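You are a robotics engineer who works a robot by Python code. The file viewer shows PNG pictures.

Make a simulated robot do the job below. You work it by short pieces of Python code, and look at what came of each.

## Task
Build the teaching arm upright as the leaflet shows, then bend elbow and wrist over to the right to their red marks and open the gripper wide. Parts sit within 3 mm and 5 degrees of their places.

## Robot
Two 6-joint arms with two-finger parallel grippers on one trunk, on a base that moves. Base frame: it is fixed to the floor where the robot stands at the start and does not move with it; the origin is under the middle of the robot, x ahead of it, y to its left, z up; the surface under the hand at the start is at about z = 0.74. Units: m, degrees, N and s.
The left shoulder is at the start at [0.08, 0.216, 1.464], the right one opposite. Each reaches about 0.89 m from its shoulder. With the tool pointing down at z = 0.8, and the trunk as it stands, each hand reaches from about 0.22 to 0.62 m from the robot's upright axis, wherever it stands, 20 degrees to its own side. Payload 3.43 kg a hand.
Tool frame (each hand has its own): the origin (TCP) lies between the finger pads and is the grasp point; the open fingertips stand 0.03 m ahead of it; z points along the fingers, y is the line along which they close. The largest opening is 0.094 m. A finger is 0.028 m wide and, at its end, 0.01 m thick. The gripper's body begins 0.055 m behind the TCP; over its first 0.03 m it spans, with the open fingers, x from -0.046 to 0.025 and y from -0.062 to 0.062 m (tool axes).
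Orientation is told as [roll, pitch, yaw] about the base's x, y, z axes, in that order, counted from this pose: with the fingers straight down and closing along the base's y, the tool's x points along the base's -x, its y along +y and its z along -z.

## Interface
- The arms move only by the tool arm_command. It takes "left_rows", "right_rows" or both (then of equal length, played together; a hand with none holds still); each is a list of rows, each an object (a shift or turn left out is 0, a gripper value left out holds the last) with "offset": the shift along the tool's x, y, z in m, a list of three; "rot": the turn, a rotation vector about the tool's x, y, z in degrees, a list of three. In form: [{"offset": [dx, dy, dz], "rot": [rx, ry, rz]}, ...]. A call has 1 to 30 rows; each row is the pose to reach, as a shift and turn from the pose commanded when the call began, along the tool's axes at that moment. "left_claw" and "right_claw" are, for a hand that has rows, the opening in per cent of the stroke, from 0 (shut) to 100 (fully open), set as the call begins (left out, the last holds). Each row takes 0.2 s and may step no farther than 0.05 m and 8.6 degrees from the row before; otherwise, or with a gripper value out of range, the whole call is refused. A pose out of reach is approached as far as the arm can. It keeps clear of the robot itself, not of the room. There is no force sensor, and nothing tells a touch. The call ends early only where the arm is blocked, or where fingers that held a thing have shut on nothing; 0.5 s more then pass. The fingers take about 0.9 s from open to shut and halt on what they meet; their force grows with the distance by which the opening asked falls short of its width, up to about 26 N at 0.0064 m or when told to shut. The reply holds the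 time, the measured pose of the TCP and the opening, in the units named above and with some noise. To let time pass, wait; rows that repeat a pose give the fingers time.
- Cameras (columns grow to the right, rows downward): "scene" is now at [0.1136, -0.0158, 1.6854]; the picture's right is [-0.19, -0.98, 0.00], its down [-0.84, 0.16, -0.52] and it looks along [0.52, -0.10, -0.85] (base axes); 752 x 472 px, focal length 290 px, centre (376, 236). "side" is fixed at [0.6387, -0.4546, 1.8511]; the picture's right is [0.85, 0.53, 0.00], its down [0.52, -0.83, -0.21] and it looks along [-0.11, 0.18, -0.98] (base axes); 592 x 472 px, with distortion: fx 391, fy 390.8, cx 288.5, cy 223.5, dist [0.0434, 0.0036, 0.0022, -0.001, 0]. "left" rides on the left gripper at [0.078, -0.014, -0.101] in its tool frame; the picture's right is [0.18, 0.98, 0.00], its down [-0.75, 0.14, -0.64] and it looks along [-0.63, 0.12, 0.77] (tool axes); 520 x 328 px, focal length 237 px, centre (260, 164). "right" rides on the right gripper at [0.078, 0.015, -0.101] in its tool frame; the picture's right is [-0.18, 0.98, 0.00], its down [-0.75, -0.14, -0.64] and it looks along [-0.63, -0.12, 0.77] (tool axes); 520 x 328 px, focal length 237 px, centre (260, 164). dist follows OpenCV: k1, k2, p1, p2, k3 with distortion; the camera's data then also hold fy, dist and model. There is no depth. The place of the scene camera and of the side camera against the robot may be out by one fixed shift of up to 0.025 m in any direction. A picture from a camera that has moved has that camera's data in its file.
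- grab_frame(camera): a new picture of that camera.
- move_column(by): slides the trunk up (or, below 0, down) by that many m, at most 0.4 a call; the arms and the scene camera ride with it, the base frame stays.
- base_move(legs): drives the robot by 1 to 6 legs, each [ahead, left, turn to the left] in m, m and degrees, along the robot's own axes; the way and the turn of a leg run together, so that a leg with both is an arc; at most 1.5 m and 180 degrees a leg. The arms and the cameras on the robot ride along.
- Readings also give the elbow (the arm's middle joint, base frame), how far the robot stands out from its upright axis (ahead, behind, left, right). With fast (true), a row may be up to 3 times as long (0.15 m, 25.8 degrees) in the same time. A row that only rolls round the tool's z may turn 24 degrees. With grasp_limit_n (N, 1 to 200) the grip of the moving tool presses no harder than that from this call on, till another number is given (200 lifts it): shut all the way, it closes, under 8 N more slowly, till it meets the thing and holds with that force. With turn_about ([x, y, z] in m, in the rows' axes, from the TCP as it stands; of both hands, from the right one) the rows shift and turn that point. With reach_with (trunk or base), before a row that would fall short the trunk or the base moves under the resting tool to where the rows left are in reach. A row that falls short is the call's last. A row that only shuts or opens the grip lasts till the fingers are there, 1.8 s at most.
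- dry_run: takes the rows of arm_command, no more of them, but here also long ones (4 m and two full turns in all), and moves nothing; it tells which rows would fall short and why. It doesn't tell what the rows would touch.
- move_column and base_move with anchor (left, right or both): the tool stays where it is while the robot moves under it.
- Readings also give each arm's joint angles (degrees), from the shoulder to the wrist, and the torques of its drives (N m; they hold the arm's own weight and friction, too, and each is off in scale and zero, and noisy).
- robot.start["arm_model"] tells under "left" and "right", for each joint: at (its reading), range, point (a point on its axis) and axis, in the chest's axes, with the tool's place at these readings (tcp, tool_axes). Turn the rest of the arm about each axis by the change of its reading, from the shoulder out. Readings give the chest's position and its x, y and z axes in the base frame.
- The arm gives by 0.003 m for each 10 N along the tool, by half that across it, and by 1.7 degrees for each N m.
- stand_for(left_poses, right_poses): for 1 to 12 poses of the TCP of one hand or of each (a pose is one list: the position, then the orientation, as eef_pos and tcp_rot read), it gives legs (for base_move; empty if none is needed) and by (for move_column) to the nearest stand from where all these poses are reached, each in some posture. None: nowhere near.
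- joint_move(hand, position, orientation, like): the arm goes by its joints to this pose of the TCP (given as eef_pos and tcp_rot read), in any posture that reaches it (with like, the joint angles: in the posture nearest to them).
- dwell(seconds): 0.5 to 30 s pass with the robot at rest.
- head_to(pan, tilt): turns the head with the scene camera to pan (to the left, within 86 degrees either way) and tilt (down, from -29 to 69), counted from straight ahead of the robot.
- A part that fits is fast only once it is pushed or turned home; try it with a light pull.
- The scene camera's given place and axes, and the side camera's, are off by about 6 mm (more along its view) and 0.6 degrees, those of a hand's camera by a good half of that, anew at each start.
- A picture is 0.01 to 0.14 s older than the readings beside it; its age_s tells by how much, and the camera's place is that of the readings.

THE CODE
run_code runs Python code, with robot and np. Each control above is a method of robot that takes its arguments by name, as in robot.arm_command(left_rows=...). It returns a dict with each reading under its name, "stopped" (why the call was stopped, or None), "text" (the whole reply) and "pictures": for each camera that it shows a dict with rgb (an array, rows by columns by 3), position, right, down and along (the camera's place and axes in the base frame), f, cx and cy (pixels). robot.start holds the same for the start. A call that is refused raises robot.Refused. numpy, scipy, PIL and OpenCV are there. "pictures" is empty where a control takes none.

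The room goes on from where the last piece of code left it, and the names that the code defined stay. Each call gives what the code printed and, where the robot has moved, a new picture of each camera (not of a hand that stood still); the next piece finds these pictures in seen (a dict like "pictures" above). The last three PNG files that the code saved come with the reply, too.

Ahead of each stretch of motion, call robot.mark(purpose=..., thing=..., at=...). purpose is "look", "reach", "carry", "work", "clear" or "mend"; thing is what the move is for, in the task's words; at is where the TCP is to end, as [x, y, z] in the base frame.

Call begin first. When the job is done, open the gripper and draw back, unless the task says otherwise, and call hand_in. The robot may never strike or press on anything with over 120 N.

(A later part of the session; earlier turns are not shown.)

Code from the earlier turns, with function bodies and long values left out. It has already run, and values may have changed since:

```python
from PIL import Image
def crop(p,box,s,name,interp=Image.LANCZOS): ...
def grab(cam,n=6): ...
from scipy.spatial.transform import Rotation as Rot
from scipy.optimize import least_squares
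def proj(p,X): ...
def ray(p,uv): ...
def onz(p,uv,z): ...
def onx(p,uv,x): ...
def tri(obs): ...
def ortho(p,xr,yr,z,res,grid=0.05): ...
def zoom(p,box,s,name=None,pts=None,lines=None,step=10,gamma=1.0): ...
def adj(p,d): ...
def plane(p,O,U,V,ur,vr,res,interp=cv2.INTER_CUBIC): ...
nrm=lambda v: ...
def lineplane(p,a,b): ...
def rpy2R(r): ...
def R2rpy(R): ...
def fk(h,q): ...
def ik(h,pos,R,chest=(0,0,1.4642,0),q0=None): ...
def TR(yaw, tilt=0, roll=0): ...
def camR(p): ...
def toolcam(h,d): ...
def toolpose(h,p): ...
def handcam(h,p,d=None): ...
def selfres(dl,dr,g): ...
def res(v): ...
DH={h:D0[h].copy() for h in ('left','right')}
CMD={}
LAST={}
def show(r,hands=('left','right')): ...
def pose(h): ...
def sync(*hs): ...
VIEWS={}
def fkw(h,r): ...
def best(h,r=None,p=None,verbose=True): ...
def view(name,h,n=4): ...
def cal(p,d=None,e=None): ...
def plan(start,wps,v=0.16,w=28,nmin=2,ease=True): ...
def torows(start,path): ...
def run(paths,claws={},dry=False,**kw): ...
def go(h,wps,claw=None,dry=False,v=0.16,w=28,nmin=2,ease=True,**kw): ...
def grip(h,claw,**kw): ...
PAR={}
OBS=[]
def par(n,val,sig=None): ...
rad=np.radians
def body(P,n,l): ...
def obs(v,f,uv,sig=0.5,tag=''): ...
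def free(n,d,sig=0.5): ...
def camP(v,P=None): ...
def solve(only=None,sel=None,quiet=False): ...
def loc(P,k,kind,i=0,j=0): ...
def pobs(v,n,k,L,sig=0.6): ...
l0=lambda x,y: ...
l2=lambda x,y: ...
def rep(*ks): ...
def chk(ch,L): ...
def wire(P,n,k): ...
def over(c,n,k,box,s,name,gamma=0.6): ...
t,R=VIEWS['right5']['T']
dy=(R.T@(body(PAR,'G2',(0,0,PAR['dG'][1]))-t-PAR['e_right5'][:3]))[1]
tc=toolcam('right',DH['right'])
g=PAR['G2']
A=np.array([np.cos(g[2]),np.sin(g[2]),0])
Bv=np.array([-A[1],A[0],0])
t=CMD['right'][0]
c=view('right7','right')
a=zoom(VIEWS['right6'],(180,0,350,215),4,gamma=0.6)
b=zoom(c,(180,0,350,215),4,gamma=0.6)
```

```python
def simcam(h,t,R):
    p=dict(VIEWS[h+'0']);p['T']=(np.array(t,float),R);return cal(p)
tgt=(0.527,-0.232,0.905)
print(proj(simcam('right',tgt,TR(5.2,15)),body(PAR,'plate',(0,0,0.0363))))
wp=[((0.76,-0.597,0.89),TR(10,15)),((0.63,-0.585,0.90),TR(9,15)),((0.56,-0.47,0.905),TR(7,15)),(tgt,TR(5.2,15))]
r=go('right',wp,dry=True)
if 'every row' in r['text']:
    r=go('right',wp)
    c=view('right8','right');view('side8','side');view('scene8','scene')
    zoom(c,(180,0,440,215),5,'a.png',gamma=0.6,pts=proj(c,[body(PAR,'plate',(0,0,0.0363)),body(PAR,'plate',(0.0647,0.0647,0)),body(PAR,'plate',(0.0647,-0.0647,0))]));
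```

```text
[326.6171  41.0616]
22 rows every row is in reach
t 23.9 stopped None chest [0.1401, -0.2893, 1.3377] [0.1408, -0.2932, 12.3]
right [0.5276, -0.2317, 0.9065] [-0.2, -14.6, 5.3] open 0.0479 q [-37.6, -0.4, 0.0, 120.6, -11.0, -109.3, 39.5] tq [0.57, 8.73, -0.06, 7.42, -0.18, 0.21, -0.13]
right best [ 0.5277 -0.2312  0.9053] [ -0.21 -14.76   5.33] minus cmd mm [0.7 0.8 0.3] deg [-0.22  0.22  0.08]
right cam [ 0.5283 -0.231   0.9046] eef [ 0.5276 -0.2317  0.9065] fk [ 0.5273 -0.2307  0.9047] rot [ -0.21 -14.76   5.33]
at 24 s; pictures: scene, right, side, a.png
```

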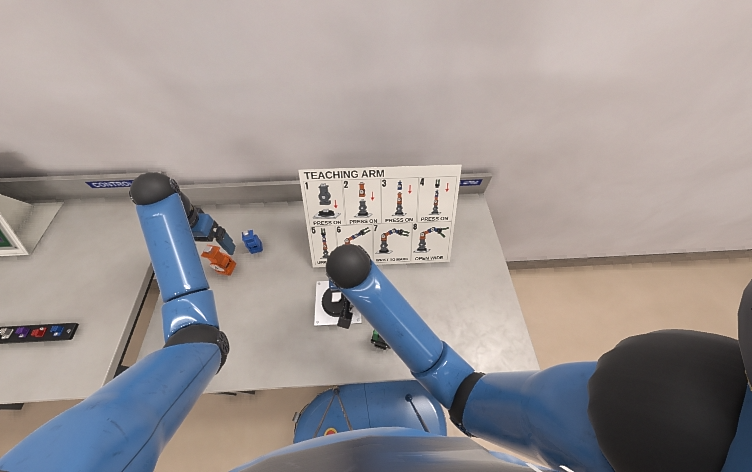

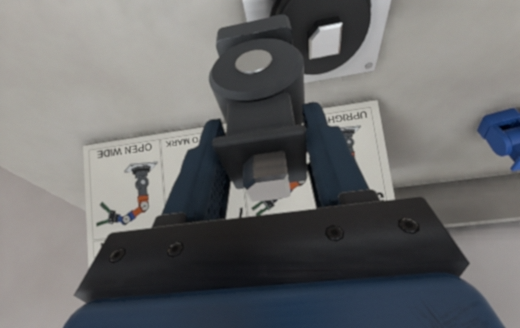

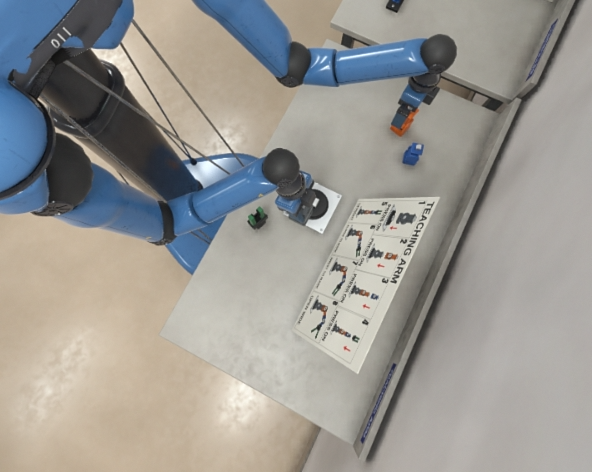

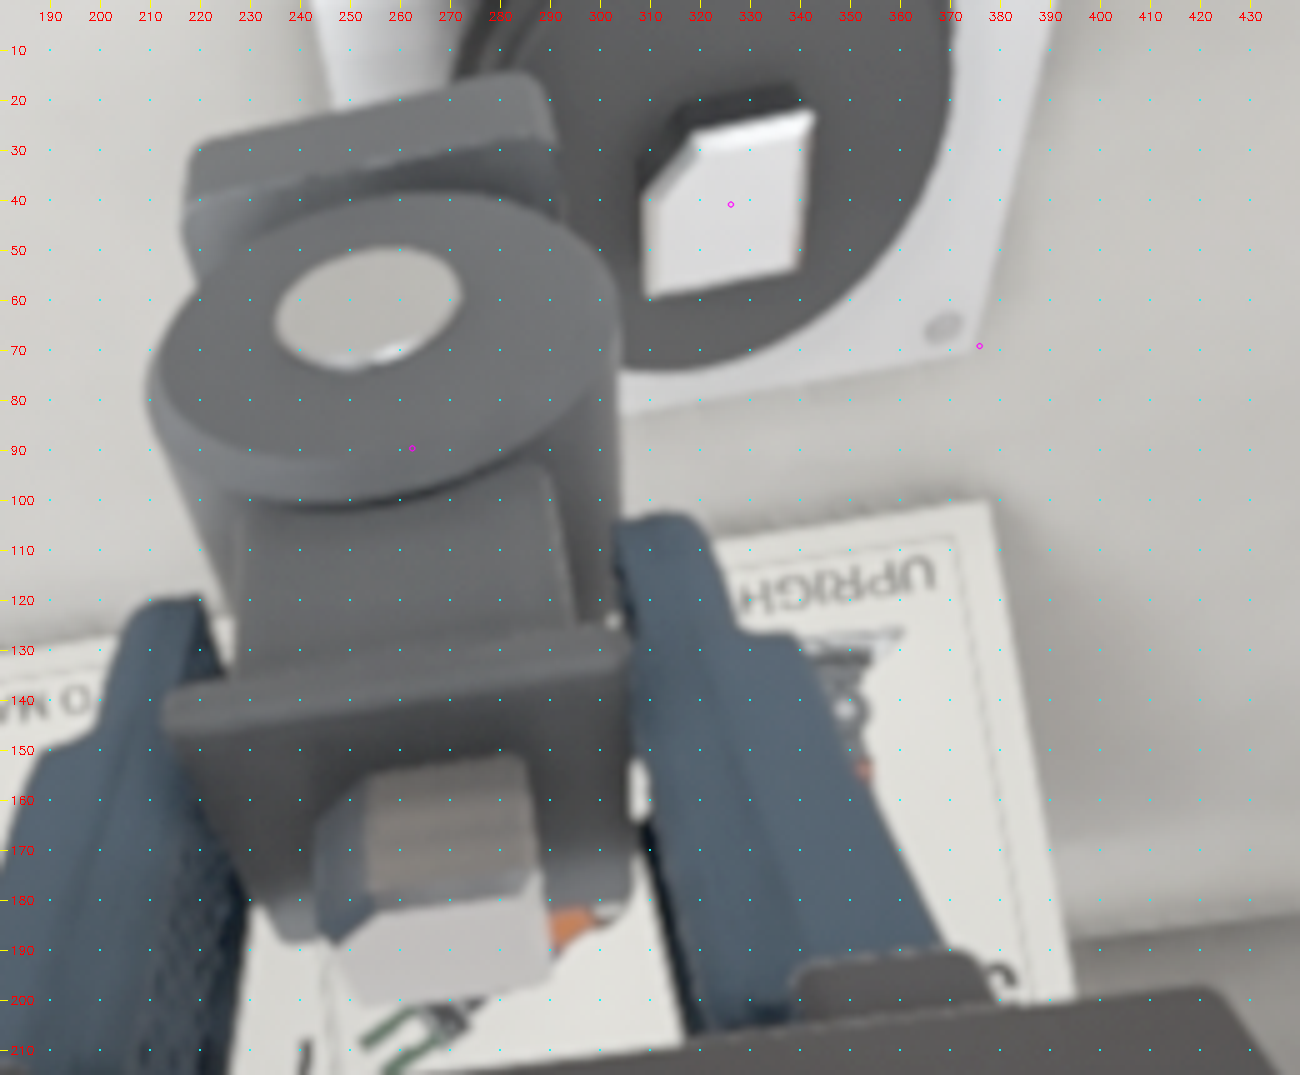

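```python
par('dpeg0',0.011,0.002)
OBS[:]=[o for o in OBS if not(o[0]=='right0' and o[4]=='peg0')]
for v,L in {'right8':[(-1,1,(340.3,27)),(1,1,(338.3,53.5)),(1,-1,(310.5,58.8))],'right0':[(-1,1,(409.7,89.2)),(1,1,(407.8,105)),(1,-1,(389.3,110.0))]}.items():
    for i,j,uv in L: obs(v,lambda P,i=i,j=j:body(P,'plate',(i*P['dpeg0'][0],j*P['dpeg0'][0],P['dplate'][1])),uv,0.5,'peg0c')
obs('right8',lambda P:body(P,'plate',(P['dplate'][0],P['dplate'][0],0)),(374.3,70.3),0.5,'pFL')
free('lBL',{'right8':(377.8,99.8)},0.7)
solve()
rep('c_right','c_left','zt','plate','dplate','dpeg0','G2','dG','e_right8','e_right5','e_right0')
c=camP('right8')
th=np.linspace(0,2*np.pi,60)
for hh,nm in ((0.02,'a'),):
    L=[[body(PAR,'plate',(0.043*np.cos(a),0.043*np.sin(a),hh)) for a in th]]
    a=zoom(c,(230,0,400,110),5,gamma=0.5,lines=proj(c,np.array(L)))
    b=zoom(camP('right0'),(340,25,450,135),5,gamma=0.5,lines=proj(camP('right0'),np.array(L)))
Image.fromarray(np.hstack([a,b])).save('a.png')
# foot of the peg
n=body(PAR,'plate',(-0.013,0.013,0))
for hh in (0.018,0.02,0.022,0.024): print(hh,proj(c,n+[0,0,hh]))
```

```text
rms 0.5890564008292927
  outlier right8 peg0c [340.3  27. ] [ 0.3 -1.2]
c_right [ 0.0007 -0.0017  0.0036  0.2806 -0.0835  0.3229]
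c_left [ 0.0022 -0.0006 -0.004   0.0331 -0.0553  0.1063]
zt [0.7379]
plate [ 0.5353 -0.174   5.2051  0.7448]
dplate [0.0647 0.0384]
dpeg0 [0.0119]
G2 [ 0.9109 -0.5657 10.836 ]
dG [0.0218 0.1054 0.1211 0.0247 0.0242 0.0474]
e_right8 [-0.0003  0.0007  0.0001  0.0186  0.0057  0.0087]
e_right5 [-0.0002  0.0001 -0.     -0.0029 -0.0147  0.0015]
e_right0 [ 0.0004 -0.0001 -0.0001 -0.0251 -0.0057  0.0001]
0.018 [336.3184  12.6932]
0.02 [336.8586  13.7553]
0.022 [337.4052  14.8299]
0.024 [337.9582  15.9172]
at 24 s; pictures: a.png
```

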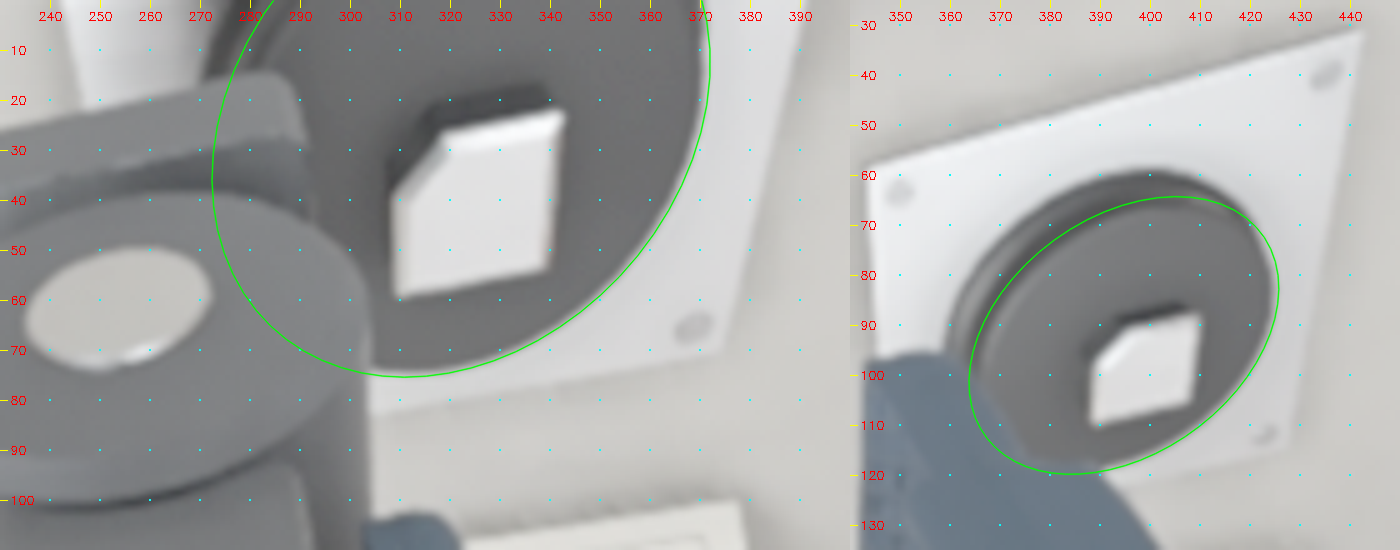

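```python
def Rz(a): return Rot.from_euler('z',a).as_matrix()
def truepose(v):
    t,R=VIEWS[v]['T'];e=PAR.get('e_'+v,np.zeros(6));return t+e[:3],Rot.from_rotvec(e[3:]).as_matrix()@R
def inhand(h,k,L,t0,R0_,st=0.001,sr=0.5):
    tc=toolcam(h,DH[h])
    X=np.array([loc(PAR,k,a,i,j) if isinstance(a,str) else a for a,i,j,_ in L]);U=np.array([u for *_,u in L])
    def f(x):
        R=Rot.from_rotvec(x[3:]).as_matrix()
        return np.r_[((proj(tc,(X@R0_.T+t0)@R.T+x[:3])-U)/0.6).ravel(),x[:3]/st,x[3:]/rad(sr)]
    s=least_squares(f,np.zeros(6),x_scale=0.001);R=Rot.from_rotvec(s.x[3:]).as_matrix()
    print('in-hand change',s.x[:3],np.degrees(s.x[3:]),'res',np.round(s.fun[:2*len(L)]*0.6,1))
    return R@t0+s.x[:3],R@R0_
t,R=truepose('right6')
t0=R.T@(body(PAR,'G2',(0,0,0))-t);Rh=R.T@Rz(PAR['G2'][2]);print(t0)
IH=inhand('right','G',[('fl',-1,-1,(212.3,146.3)),('fl',-1,1,(306.3,131.5)),('fl',1,1,(307.3,180)),('fl',1,-1,(236.5,189.5)),('hub',0,0,(253.7,61.2)),('bot',-1,-1,(218.3,28.7)),('bot',-1,1,(287.3,13.7))],t0,Rh)
print(IH[0])
def toolfor(IH,pos,yaw):
    R=Rz(yaw)@IH[1].T;return np.array(pos)-R@IH[0],R
def cmdfor(h,v,T):
    # command that brings the true pose (as in view v, taken at the present command) to T
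    t,R=truepose(v);return CMD[h][0]+(T[0]-t),T[1]@R.T@CMD[h][1]
pl=PAR['plate'];T=toolfor(IH,(pl[0],pl[1],0.787),pl[2]);print(T[0],R2rpy(T[1]))
ct=cmdfor('right','right8',T);print(ct[0],R2rpy(ct[1]))
r=go('right',[(ct[0]+[0,-0.008,0.008],ct[1]),ct],v=0.08)
c=view('right9','right')
def ring(n,w,h): return [body(PAR,n,(i*w,j*w,h)) for i,j in [(-1,-1),(-1,1),(1,1),(1,-1),(-1,-1)]]
t,R=truepose('right9');print('bottom',t+R@IH[0],Rot.from_matrix(R@IH[1]).as_euler('xyz',degrees=True))
zoom(c,(170,0,350,110),7,'a.png',gamma=0.5,lines=[proj(c,ring('plate',PAR['dplate'][0],0)),proj(c,[body(PAR,'plate',(0.042*np.cos(a),0.042*np.sin(a),0.02)) for a in th])]);
```

```text
[0.0256 0.0002 0.1002]
in-hand change [-0.0003 -0.0004  0.    ] [-0.4176  0.4341 -0.0731] res [ 0.  -0.5 -0.   0.2  0.4  0.4  0.  -0.2  0.1 -0.1 -0.4  0.  -0.2  0.2]
[0.0261 0.0004 0.1   ]
[ 0.5338 -0.1742  0.8904] [ -0.2525 -15.4474   5.5427]
[ 0.5334 -0.1757  0.89  ] [ -0.0649 -15.6895   5.4103]
t 25.6 stopped None chest [0.1401, -0.2894, 1.3377] [0.1408, -0.2932, 12.3]
right [0.5323, -0.1743, 0.8912] [0.0, -15.8, 5.2] open 0.0479 q [-42.8, 5.2, 0.0, 110.7, -12.3, -105.2, 45.1] tq [0.01, 10.84, -0.03, 7.88, -0.2, 0.24, -0.07]
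right best [ 0.5327 -0.1754  0.8896] [  0.04 -15.76   5.21] minus cmd mm [-0.7  0.3 -0.3] deg [ 0.11 -0.06 -0.18]
right cam [ 0.5334 -0.1761  0.8893] eef [ 0.5323 -0.1743  0.8912] fk [ 0.5324 -0.1757  0.8884] rot [  0.04 -15.76   5.21]
bottom [ 0.5347 -0.1747  0.7863] [ 0.2856 -0.3134  4.9465]
at 26 s; pictures: scene, right, side, a.png
```

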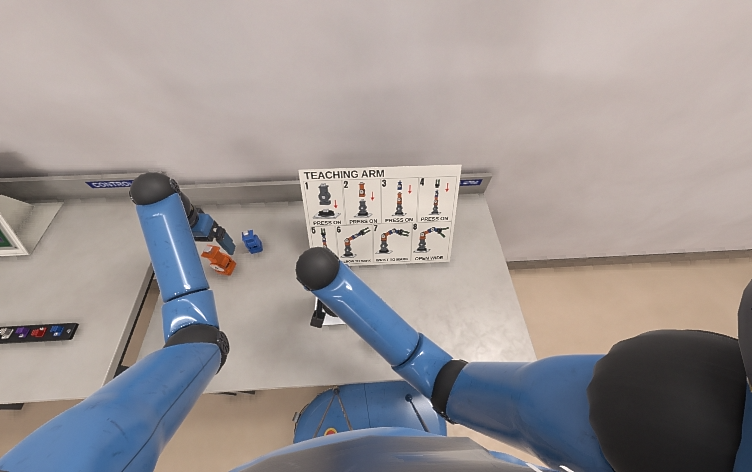

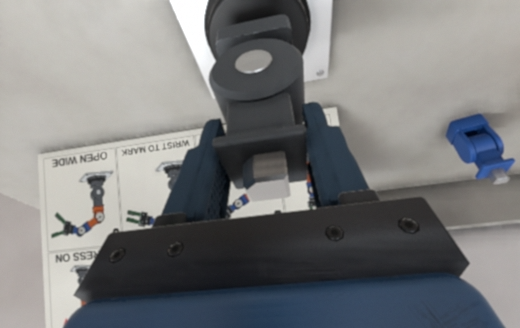

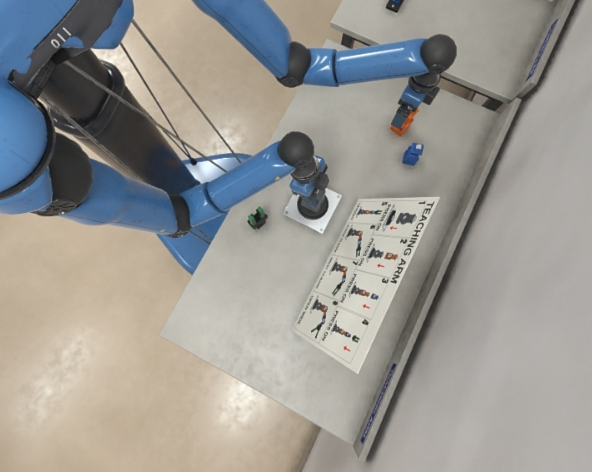

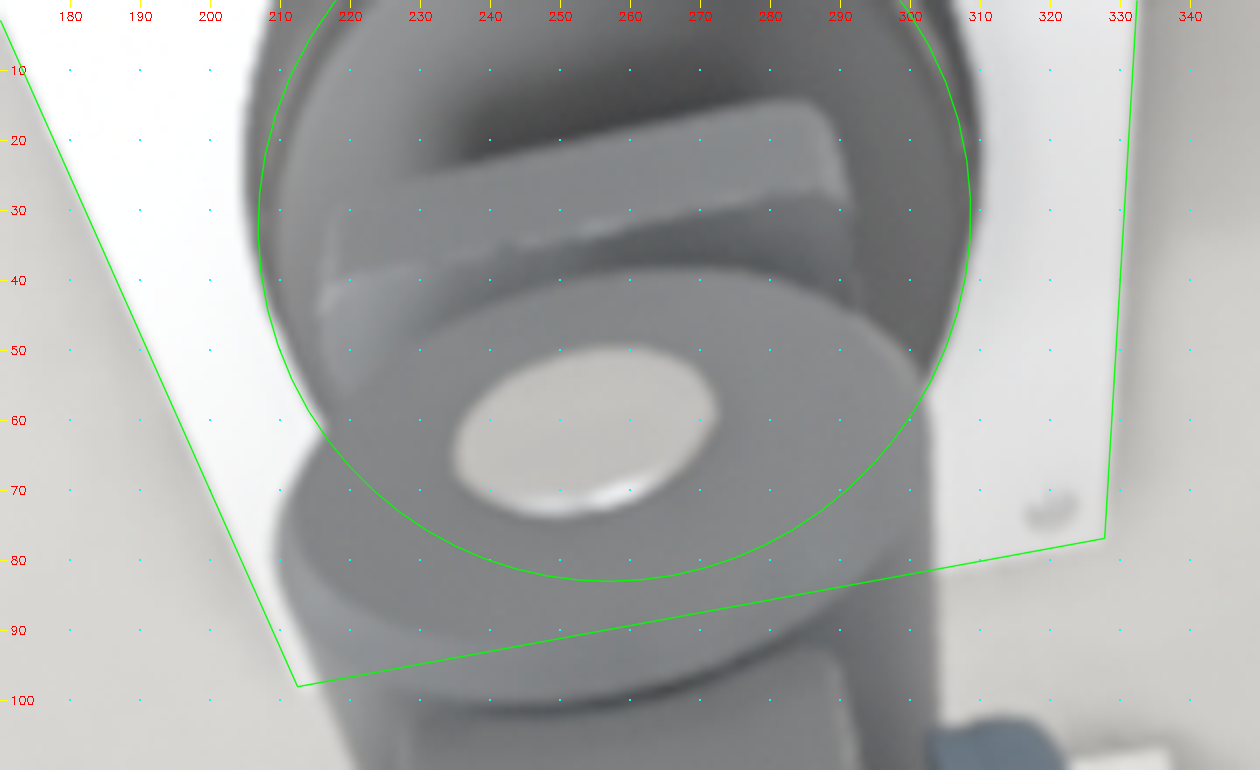

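```python
def force(h,r,r0):
    q=np.array(r[h+'_joint angles']);Rc=np.array(r['chest axes']).T;t0=fk(h,q)[0];J=[]
    idx=[0,1,3,4,5]
    for i in idx:
        d=np.zeros(7);d[i]=0.01;J.append(Rc@(fk(h,q+d)[0]-t0)/rad(0.01))
    dt=(np.array(r[h+'_joint torques'])-np.array(r0[h+'_joint torques']))[idx];w=1/np.array([0.4,0.8,0.4,0.2,0.2])
    F=np.linalg.lstsq(np.array(J)*w[:,None],dt*w,rcond=None)[0];print('force by hand ~',np.round(F,1));return F
r0=LAST['r']
robot.mark(purpose='work',thing='grey shoulder part: press it onto the base peg',at=[0.534,-0.174,0.87])
H=CMD['right'][0]+[0.0005,0.0005,0]
r=go('right',[(H+[0,0,-0.003],None),(H+[0,0,-0.0235],None)],v=0.02)
force('right',r,r0)
c=view('right10','right');t,R=truepose('right10');print('bottom',t+R@IH[0],Rot.from_matrix(R@IH[1]).as_euler('xyz',degrees=True))
a=zoom(VIEWS['right9'],(180,0,350,215),4,gamma=0.6);b=zoom(c,(180,0,350,215),4,gamma=0.6)
Image.fromarray(np.hstack([a,b])).save('a.png')
```

```text
t 27.4 stopped None chest [0.1395, -0.289, 1.3378] [0.1409, -0.2931, 12.3]
right [0.5346, -0.1745, 0.871] [0.2, -15.8, 5.3] open 0.0479 q [-42.5, 4.6, 0.0, 107.9, -11.9, -101.7, 45.6] tq [0.46, 5.12, -0.06, 3.07, 0.0, -0.87, -0.04]
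right best [ 0.5344 -0.1743  0.8704] [  0.23 -15.73   5.26] minus cmd mm [0.5 0.9 3.9] deg [ 0.29 -0.01 -0.07]
force by hand ~ [ -0.8  -2.8 -12.5]
right cam [ 0.534  -0.1742  0.8703] eef [ 0.5346 -0.1745  0.871 ] fk [ 0.5345 -0.1742  0.8699] rot [  0.23 -15.73   5.26]
bottom [ 0.5363 -0.1733  0.767 ] [ 0.4689 -0.2767  5.0527]
at 27 s; pictures: scene, right, side, a.png
```

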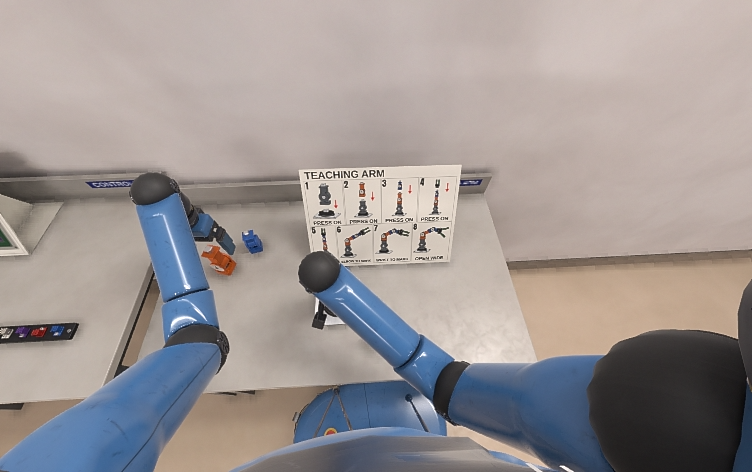

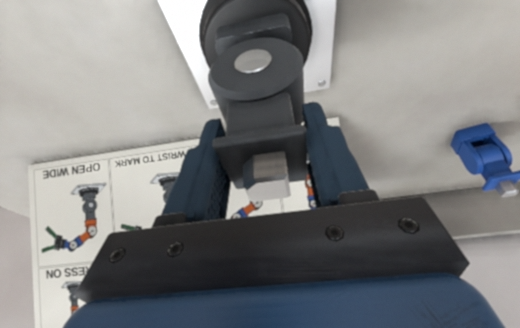

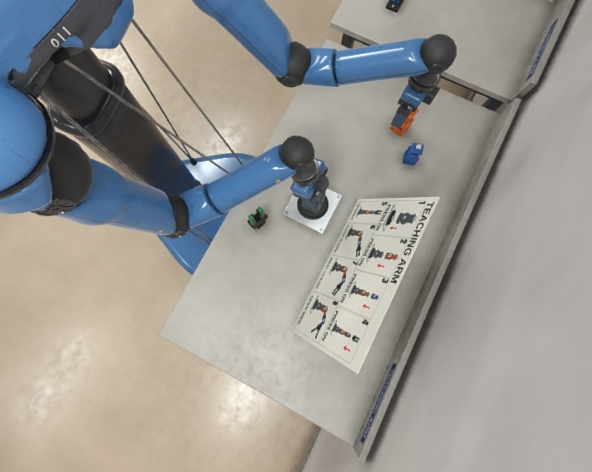

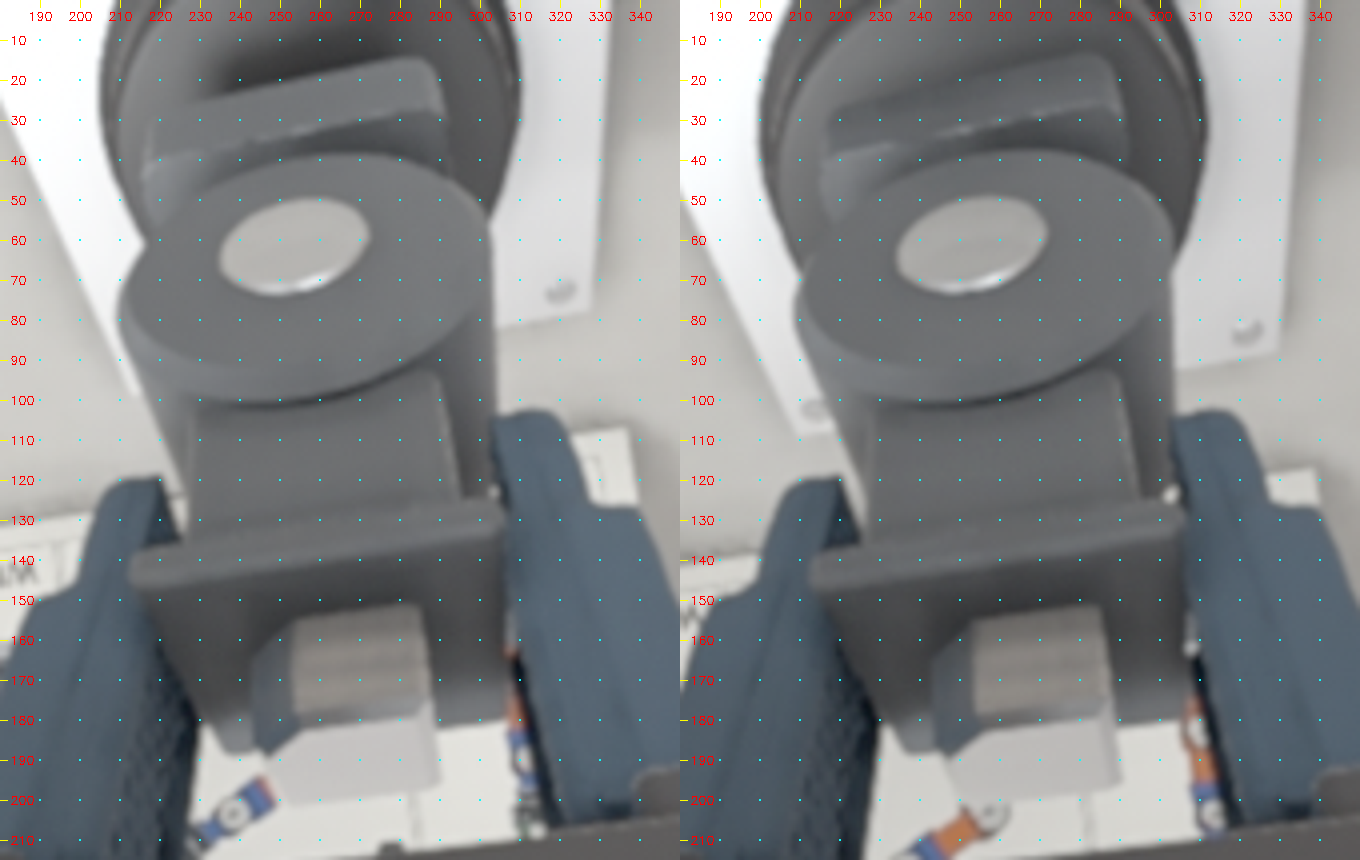

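```python
def step(h,dz,name,v=0.02,dxy=(0,0)):
    r=go(h,[(CMD[h][0]+[dxy[0],dxy[1],dz],None)],v=v);force(h,r,r0)
    c=view(name,h);t,R=truepose(name);print('bottom',t+R@IH[0],Rot.from_matrix(R@IH[1]).as_euler('xyz',degrees=True));return c
def pair(v1,v2,box=(180,0,350,215),s=4,name='a.png',gamma=0.6):
    Image.fromarray(np.hstack([zoom(VIEWS[v],box,s,gamma=gamma) for v in (v1,v2)])).save(name)
step('right',-0.005,'right11');pair('right10','right11')
```

```text
t 28.1 stopped None chest [0.1379, -0.2898, 1.3388] [0.1409, -0.2933, 12.3]
right [0.5346, -0.1744, 0.8709] [0.3, -16.1, 5.2] open 0.0479 q [-42.7, 4.7, 0.0, 107.7, -12.1, -101.3, 45.8] tq [-0.41, 1.33, -0.01, 0.05, 1.18, -0.79, -0.09]
right best [ 0.5346 -0.1738  0.8709] [  0.35 -16.11   5.16] minus cmd mm [0.7 1.4 9.4] deg [ 0.44 -0.38 -0.14]
force by hand ~ [ -1.7   0.7 -22.7]
right cam [ 0.5351 -0.1744  0.8705] eef [ 0.5346 -0.1744  0.8709] fk [ 0.534  -0.1727  0.8713] rot [  0.35 -16.11   5.16]
bottom [ 0.5372 -0.1726  0.7676] [ 0.5831 -0.6565  4.9792]
at 28 s; pictures: scene, side, a.png
```

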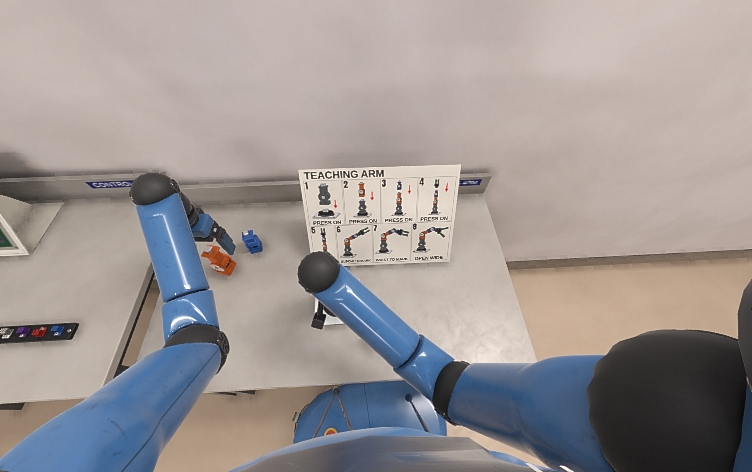

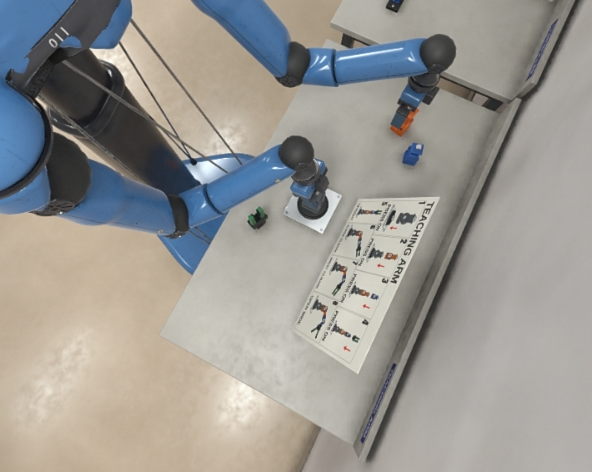

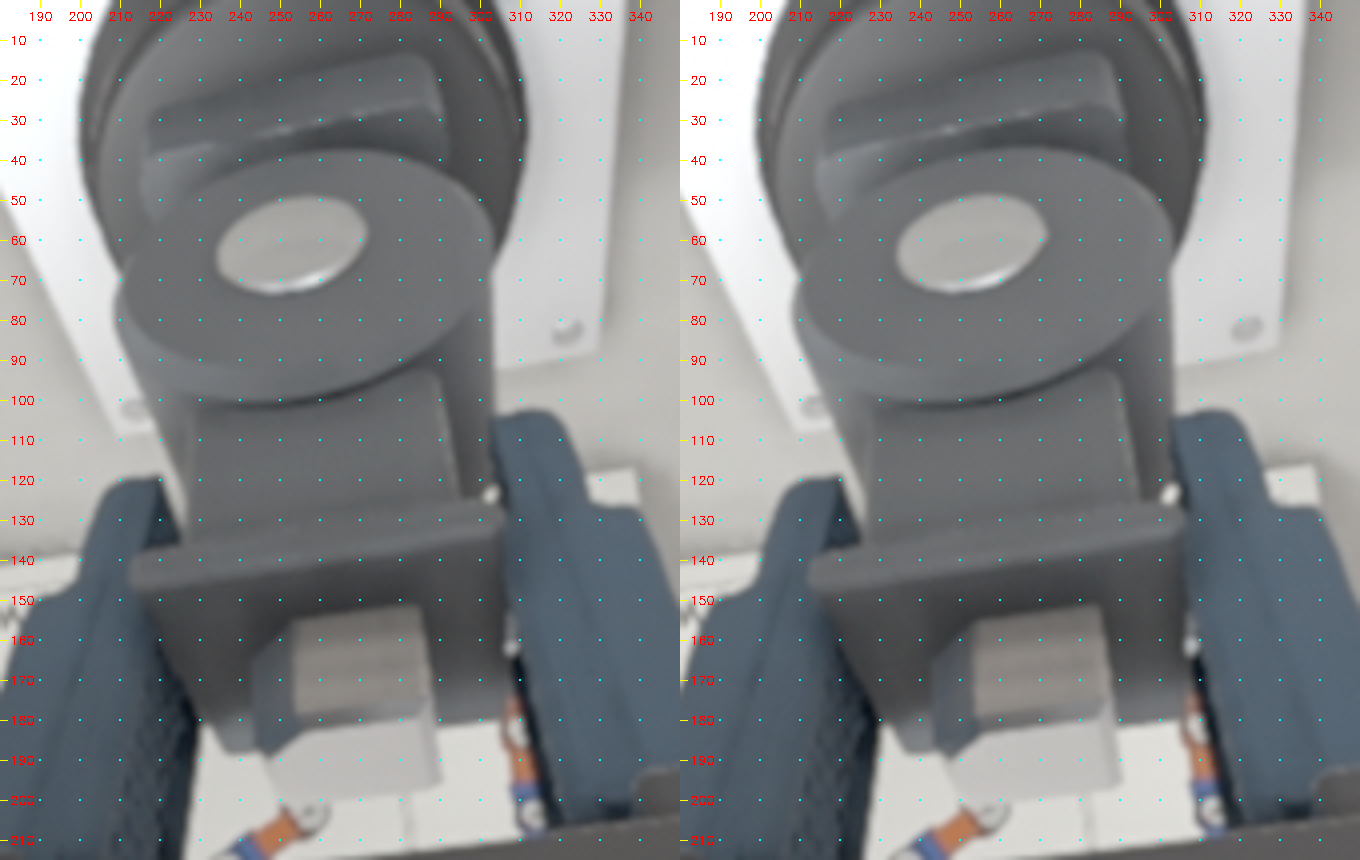

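```python
robot.mark(purpose='work',thing='grey shoulder part: light pull to check the fit',at=[0.534,-0.174,0.873])
step('right',0.0123,'right12',v=0.03);pair('right11','right12')
```

```text
t 29.0 stopped None chest [0.1404, -0.2876, 1.3383] [0.1409, -0.293, 12.3]
right [0.5346, -0.1744, 0.8709] [0.3, -16.0, 5.2] open 0.0479 q [-42.7, 4.3, 0.0, 108.5, -12.2, -101.6, 45.8] tq [0.99, 9.77, 0.02, 9.03, -0.38, -0.8, -0.21]
right best [ 0.5345 -0.1741  0.8709] [  0.33 -16.05   5.13] minus cmd mm [ 0.7  1.1 -2.8] deg [ 0.41 -0.33 -0.17]
force by hand ~ [-3.1 -5.4  4.9]
right cam [ 0.5351 -0.1744  0.8705] eef [ 0.5346 -0.1744  0.8709] fk [ 0.5339 -0.1735  0.8714] rot [  0.33 -16.05   5.13]
bottom [ 0.537  -0.1729  0.7676] [ 0.5603 -0.6022  4.9508]
at 29 s; pictures: scene, side, a.png
```

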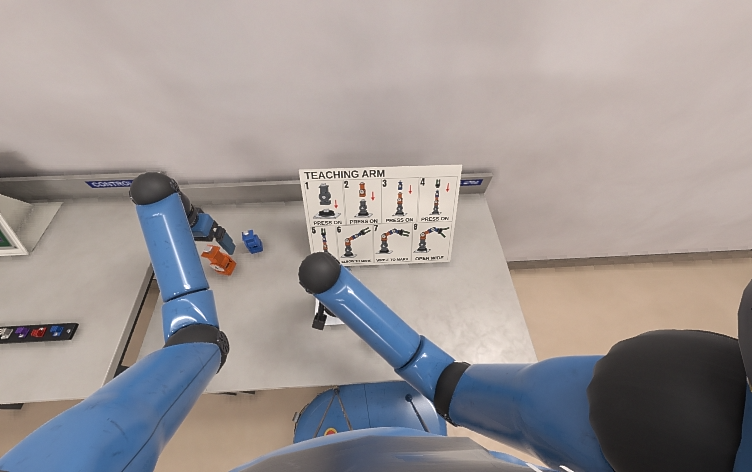

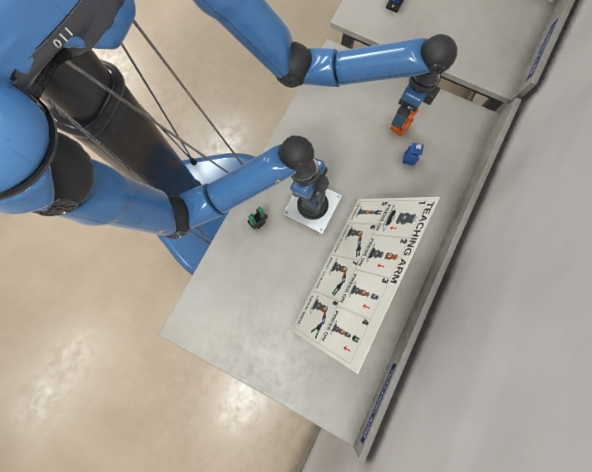

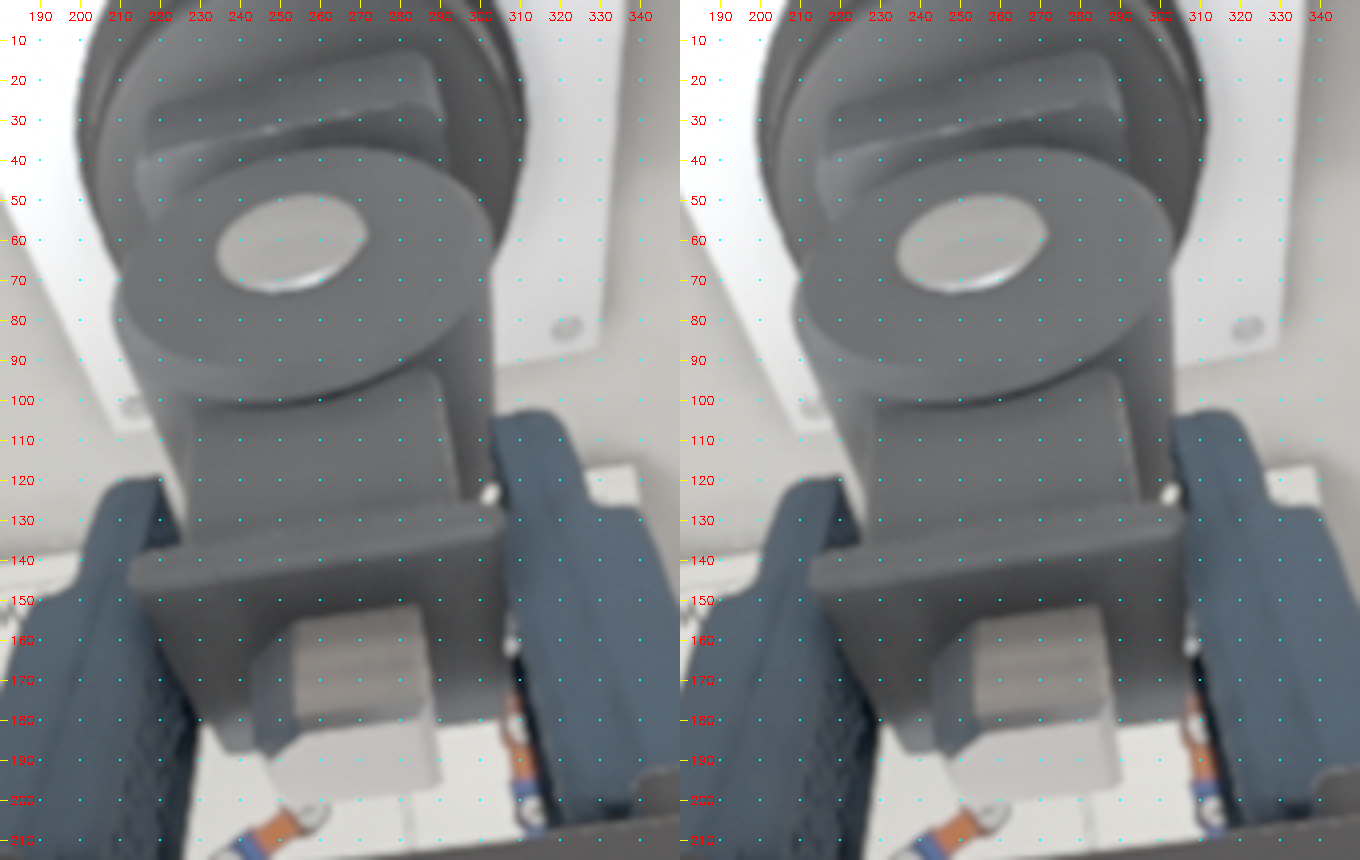

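```python
YAW=5.2;A=np.array([np.cos(rad(YAW)),np.sin(rad(YAW)),0]);Bv=np.array([-A[1],A[0],0]);Z=np.array([0,0,1.]);O0=np.array([0.5353,-0.174,0])
W=lambda a,b,z:O0+a*A+b*Bv+z*Z
def fastik(h,p,R,ch):
    Rc=Rz(rad(ch[3]));w=Rc.T@(np.array(p)-0.205*R[:,2]-ch[:3])-[0.0796,0.2157 if h=='left' else -0.2157,0];tz=Rc.T@R[:,2]
    r_=np.hypot(w[0],w[1]);d=np.linalg.norm(w);L1,L2=0.3644,0.3197
    if d>L1+L2: return d,r_,180,0,0
    az=np.arctan2(w[1],w[0]);e=np.arctan2(w[2],r_)-np.arccos((L1*L1+d*d-L2*L2)/(2*L1*d))
    E=L1*np.array([np.cos(e),np.sin(e)]);fa=np.arctan2(w[2]-E[1],r_-E[0])+rad(6.6)
    f=np.array([np.cos(fa)*np.cos(az),np.cos(fa)*np.sin(az),np.sin(fa)])
    return d,r_,np.degrees(np.arccos(f@tz)),np.degrees(fa-e)+5.8,np.degrees(az)
def poses(t1,t2,t3):
    return [('orange','left',(0.63,0.175,0.84),TR(-10.4,t1)),('orange hov','left',W(0,0,1.005),TR(YAW,t1)),('blue','left',(0.703,0.104,0.812),TR(-71.5,t2)),('blue hov','left',W(0,0,1.085),TR(YAW,t2)),
    ('grip','right',(0.42,-0.30,0.785),TR(-11,t3)),('grip hov','right',W(-0.008,0,1.13),TR(YAW,t3)),('el0','right',W(0,0,0.97),TR(YAW,90)),('wr0','right',W(0,-0.148,1.0),TR(YAW,90,60)),('jaw','right',W(-0.015,-0.2,0.94),TR(YAW,90,105))]
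for tl in [(15,15,30),(15,20,30),(20,25,35)]:
    out=[];L=poses(*tl)
    for x in np.arange(0.0,0.125,0.02):
      for y in np.arange(-0.3,-0.04,0.025):
        for hd in (-15,-10,-5,0,5,10):
          for z in np.arange(1.34,1.505,0.02):
            ch=np.array([x,y,z,hd]);m=1e9
            for n,h,p,R in L:
                d,r_,j6,j4,az=fastik(h,p,R,ch);m=min(m,(0.68-d)*300,115-j6,147-j4,(r_-0.15)*200)
                if m<0:break
            if m>0: out.append((round(m,1),*np.round(ch,3)))
    out.sort(reverse=True);print(tl,len(out));print(np.array(out[:6]))
```

```text
(15, 15, 30) 32
[[  3.3     0.1    -0.05    1.5   -15.   ]
 [  2.8     0.1    -0.075   1.5   -15.   ]
 [  2.5     0.1    -0.1     1.5   -15.   ]
 [  2.4     0.12   -0.1     1.5   -10.   ]
 [  2.3     0.12   -0.125   1.5   -10.   ]
 [  2.2     0.12   -0.05    1.5   -15.   ]]
(15, 20, 30) 100
[[  5.2     0.12   -0.05    1.5   -15.   ]
 [  5.      0.12   -0.075   1.5   -15.   ]
 [  5.      0.12   -0.1     1.5   -15.   ]
 [  5.      0.12   -0.125   1.5   -15.   ]
 [  4.4     0.1    -0.05    1.48  -10.   ]
 [  3.8     0.1    -0.075   1.48  -10.   ]]
(20, 25, 35) 186
[[  6.3     0.1    -0.05    1.48  -15.   ]
 [  6.2     0.12   -0.15    1.48  -15.   ]
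 [  6.2     0.1    -0.075   1.48  -15.   ]
 [  5.5     0.12   -0.125   1.48  -15.   ]
 [  5.4     0.1    -0.1     1.48  -15.   ]
 [  4.7     0.12   -0.175   1.48  -15.   ]]
at 29 s; pictures: none, as the robot has not moved
```

```python
chk((0.09,-0.125,1.455,-8),poses(20,25,35));chk((0.14,-0.29,1.455,12),poses(20,25,35)[1:2])
t,R=CMD['right']
park=(0.545,-0.40,0.915)
path=[(t+[0,0,-0.0025],R)]*3+plan((t+[0,0,-0.0025],R),[(t+[-0.022,-0.002,0.06],TR(5.4,20)),((0.52,-0.26,0.935),TR(7,28)),(park,TR(9,35))])
r=run({'right':path},dry=True)
robot.mark(purpose='clear',thing='grey shoulder part',at=list(park))
r=run({'right':path[:1]},{'right':80})
print(r['right_opening'])
if r['right_opening']>0.06:
    r=run({'right':path[3:]})
    view('right13','right');view('side13','side');view('scene13','scene');c=view('left13','left')
    par('GS',[0.5353,-0.174,rad(5.2),0.767])
    a=over(cal(VIEWS['side13']),'GS','G',(285,165,345,235),10,None);b=over(cal(VIEWS['scene13']),'GS','G',(305,260,365,330),10,None)
    Image.fromarray(np.hstack([a,b])).save('a.png')
    over(c,'O','O',(170,40,330,180),7,'b.png');
```

```text
(0.09, -0.125, 1.455, -8)
   orange [ 24.9   4.5   0.   80.6   9.8 -67.5 -29.7] 0.0 elbow [0.26 0.1  1.1 ]
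   orange hov [ -36.     4.8    0.   110.1  -15.3 -101.2   44.4] 0.0 elbow [0.25 0.03 1.1 ]
   blue [ 20.8  30.    0.   36.2  27.4 -66.2 -95.6] 0.0 elbow [0.41 0.12 1.16]
   blue hov [ -38.     8.3    0.   120.2  -20.7 -111.    40.8] 0.0 elbow [0.26 0.01 1.1 ]
   grip [-31.5 -21.9   0.   90.1 -29.  -42.   51.8] 0.0 elbow [ 0.05 -0.39  1.1 ]
   grip hov [ -39.2    5.     0.   130.5  -14.9 -102.9   18.4] 0.0 elbow [ 0.2  -0.31  1.1 ]
   el0 [-47.3 -13.2   0.   87.   67.6  37.3 -62.7] 0.0 elbow [ 0.1  -0.38  1.09]
   wr0 [-10.7 -21.2   0.   98.9 -11.6  12.6  71.4] 0.0 elbow [ 0.04 -0.35  1.1 ]
   jaw [  4.6 -18.1   0.   84.8 140.9 -28.9 -39.6] 0.0 elbow [ 0.06 -0.33  1.1 ]
(0.14, -0.29, 1.455, 12)
   orange hov [-34.   -3.7   0.  119.7  -9.1 -98.1  24.4] 0.0 elbow [ 0.19 -0.07  1.09]
15 rows every row is in reach
t 29.9 stopped None chest [0.1398, -0.2881, 1.3385] [0.1407, -0.2933, 12.3]
right [0.5331, -0.1749, 0.8719] [-0.2, -15.5, 5.3] open 0.0751 q [-42.8, 4.6, 0.0, 108.0, -12.1, -102.2, 45.8] tq [0.21, 10.86, -0.03, 6.99, -0.18, 0.01, -0.12]
right best [ 0.5327 -0.1751  0.8712] [ -0.16 -15.52   5.24] minus cmd mm [-1.2  0.1 -0.1] deg [-0.11  0.16 -0.2 ]
0.0751
t 32.6 stopped None chest [0.14, -0.2878, 1.3385] [0.1408, -0.2931, 12.3]
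right [0.5452, -0.4006, 0.9154] [0.1, -34.8, 9.0] open 0.0751 q [-9.5, -26.4, 0.0, 138.8, -7.0, -78.3, 11.7] tq [-0.14, 1.01, -0.04, 7.44, -0.15, 0.57, -0.05]
right best [ 0.5454 -0.3999  0.916 ] [  0.18 -34.81   8.94] minus cmd mm [0.4 0.1 1. ] deg [0.12 0.22 0.04]
right cam [ 0.5459 -0.4014  0.9163] eef [ 0.5452 -0.4006  0.9154] fk [ 0.5451 -0.3979  0.9161] rot [  0.18 -34.81   8.94]
left cam [0.6207 0.1507 0.9041] eef [0.6193 0.1516 0.9065] fk [0.6193 0.1524 0.9044] rot [ 0.03 -0.    0.21]
at 33 s; pictures: scene, right, side, a.png, b.png
```

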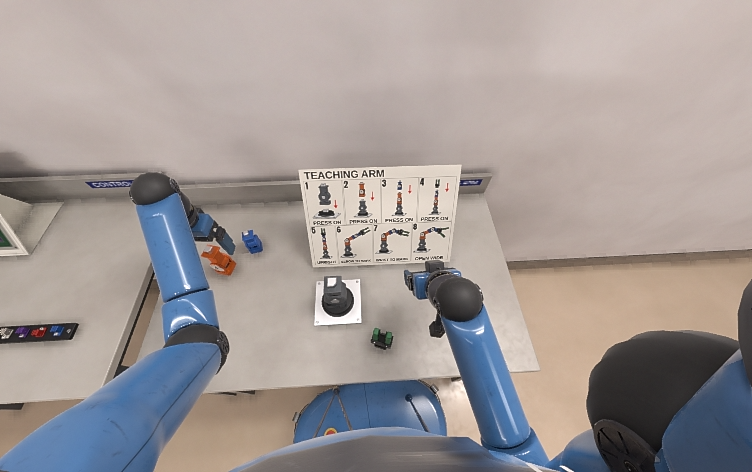

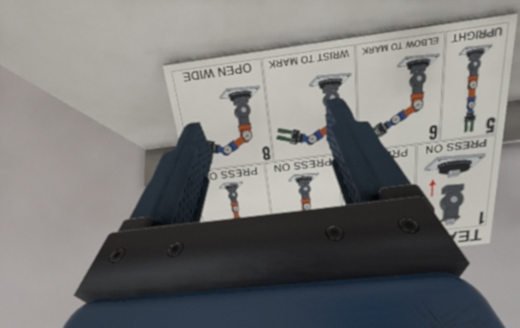

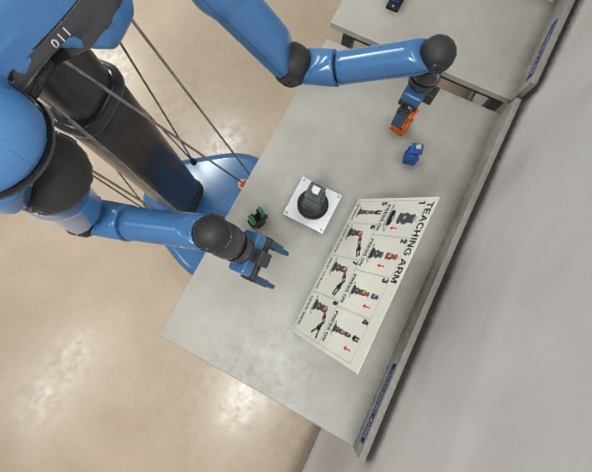

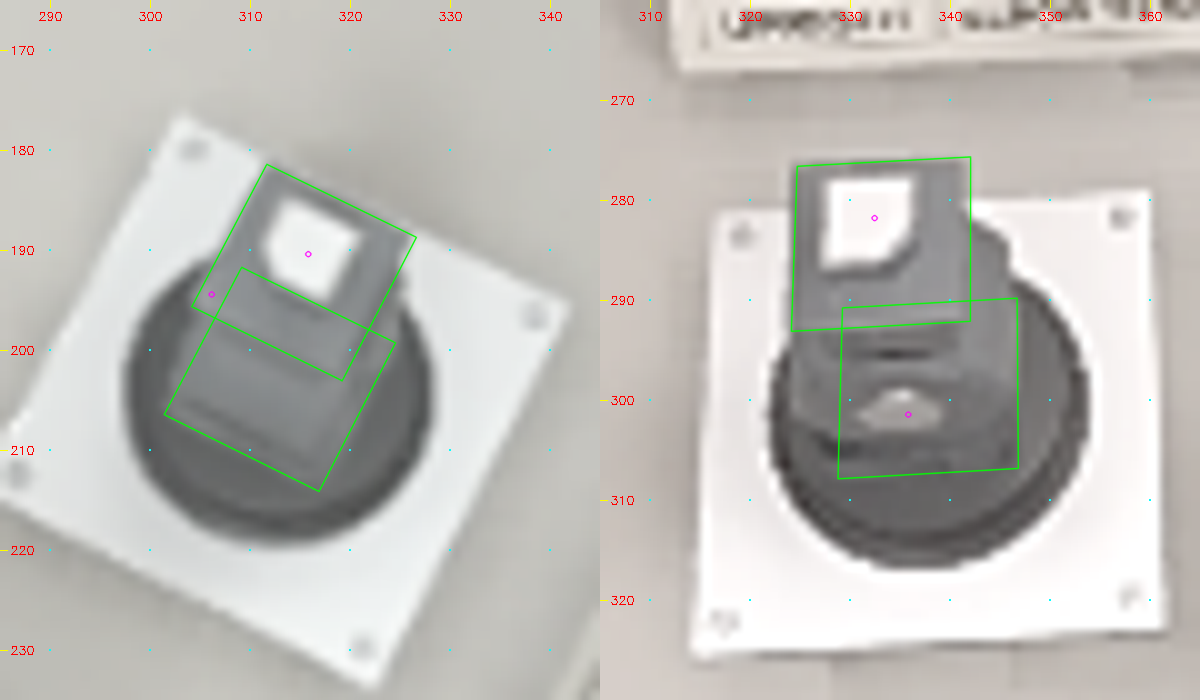

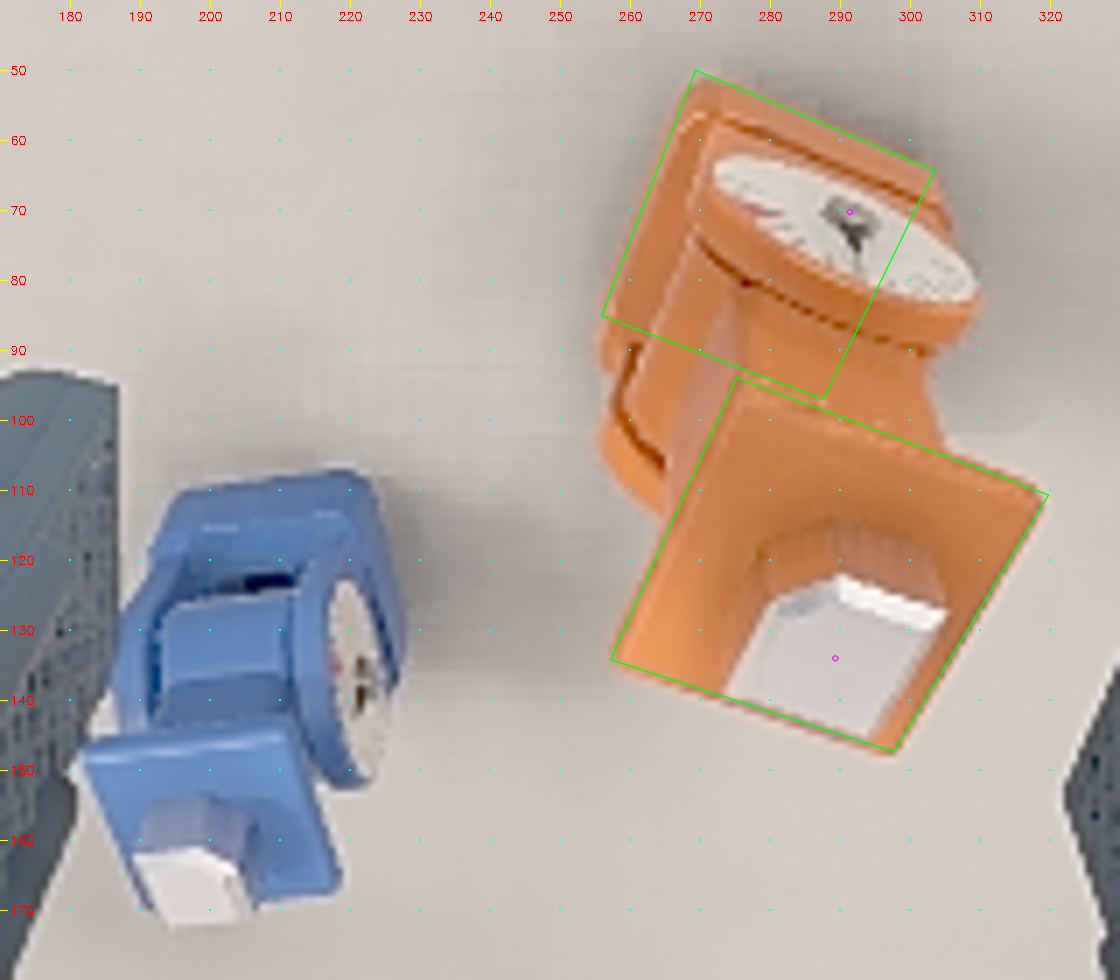

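```python
rep('O','dO','B','dB','zt')
o=PAR['O'];yo=np.degrees(o[2])
CMD['left']=((VIEWS['left4']['T'][0]+VIEWS['left13']['T'][0])/2,VIEWS['left13']['T'][1])
robot.mark(purpose='reach',thing='orange elbow part',at=[o[0],o[1],0.843])
r=go('left',[((o[0]-0.008,o[1]+0.001,0.888),TR(yo*0.8,11)),((o[0],o[1],0.843),TR(yo,15))],claw=72,v=0.09)
c=view('left14','left');over(c,'O','O',(180,0,350,215),5,'a.png',0.8);
```

```text
O [  0.6302   0.1755 -10.38  ]
dO [0.0186 0.107  0.1232 0.0205 0.0217 0.0447]
B [  0.7038   0.1039 -71.5355]
dB [0.0155 0.0771 0.0924 0.0179 0.0184 0.0407]
zt [0.7379]
t 34.5 stopped None chest [0.14, -0.2879, 1.3385] [0.1409, -0.2932, 12.3]
left [0.6297, 0.175, 0.8414] [-0.2, -15.0, -10.2] open 0.0682 q [19.5, 19.5, 0.0, 82.5, 10.0, -90.8, -40.6] tq [-0.75, 11.3, 0.33, 3.74, 0.31, 0.42, 0.04]
left best [0.6298 0.1755 0.8413] [ -0.18 -14.96 -10.25] minus cmd mm [-0.4  0.1 -1.7] deg [-0.16  0.07  0.08]
left cam [0.6295 0.1748 0.8414] eef [0.6297 0.175  0.8414] fk [0.6301 0.1767 0.8412] rot [ -0.18 -14.96 -10.25]
at 35 s; pictures: scene, left, side, a.png
```

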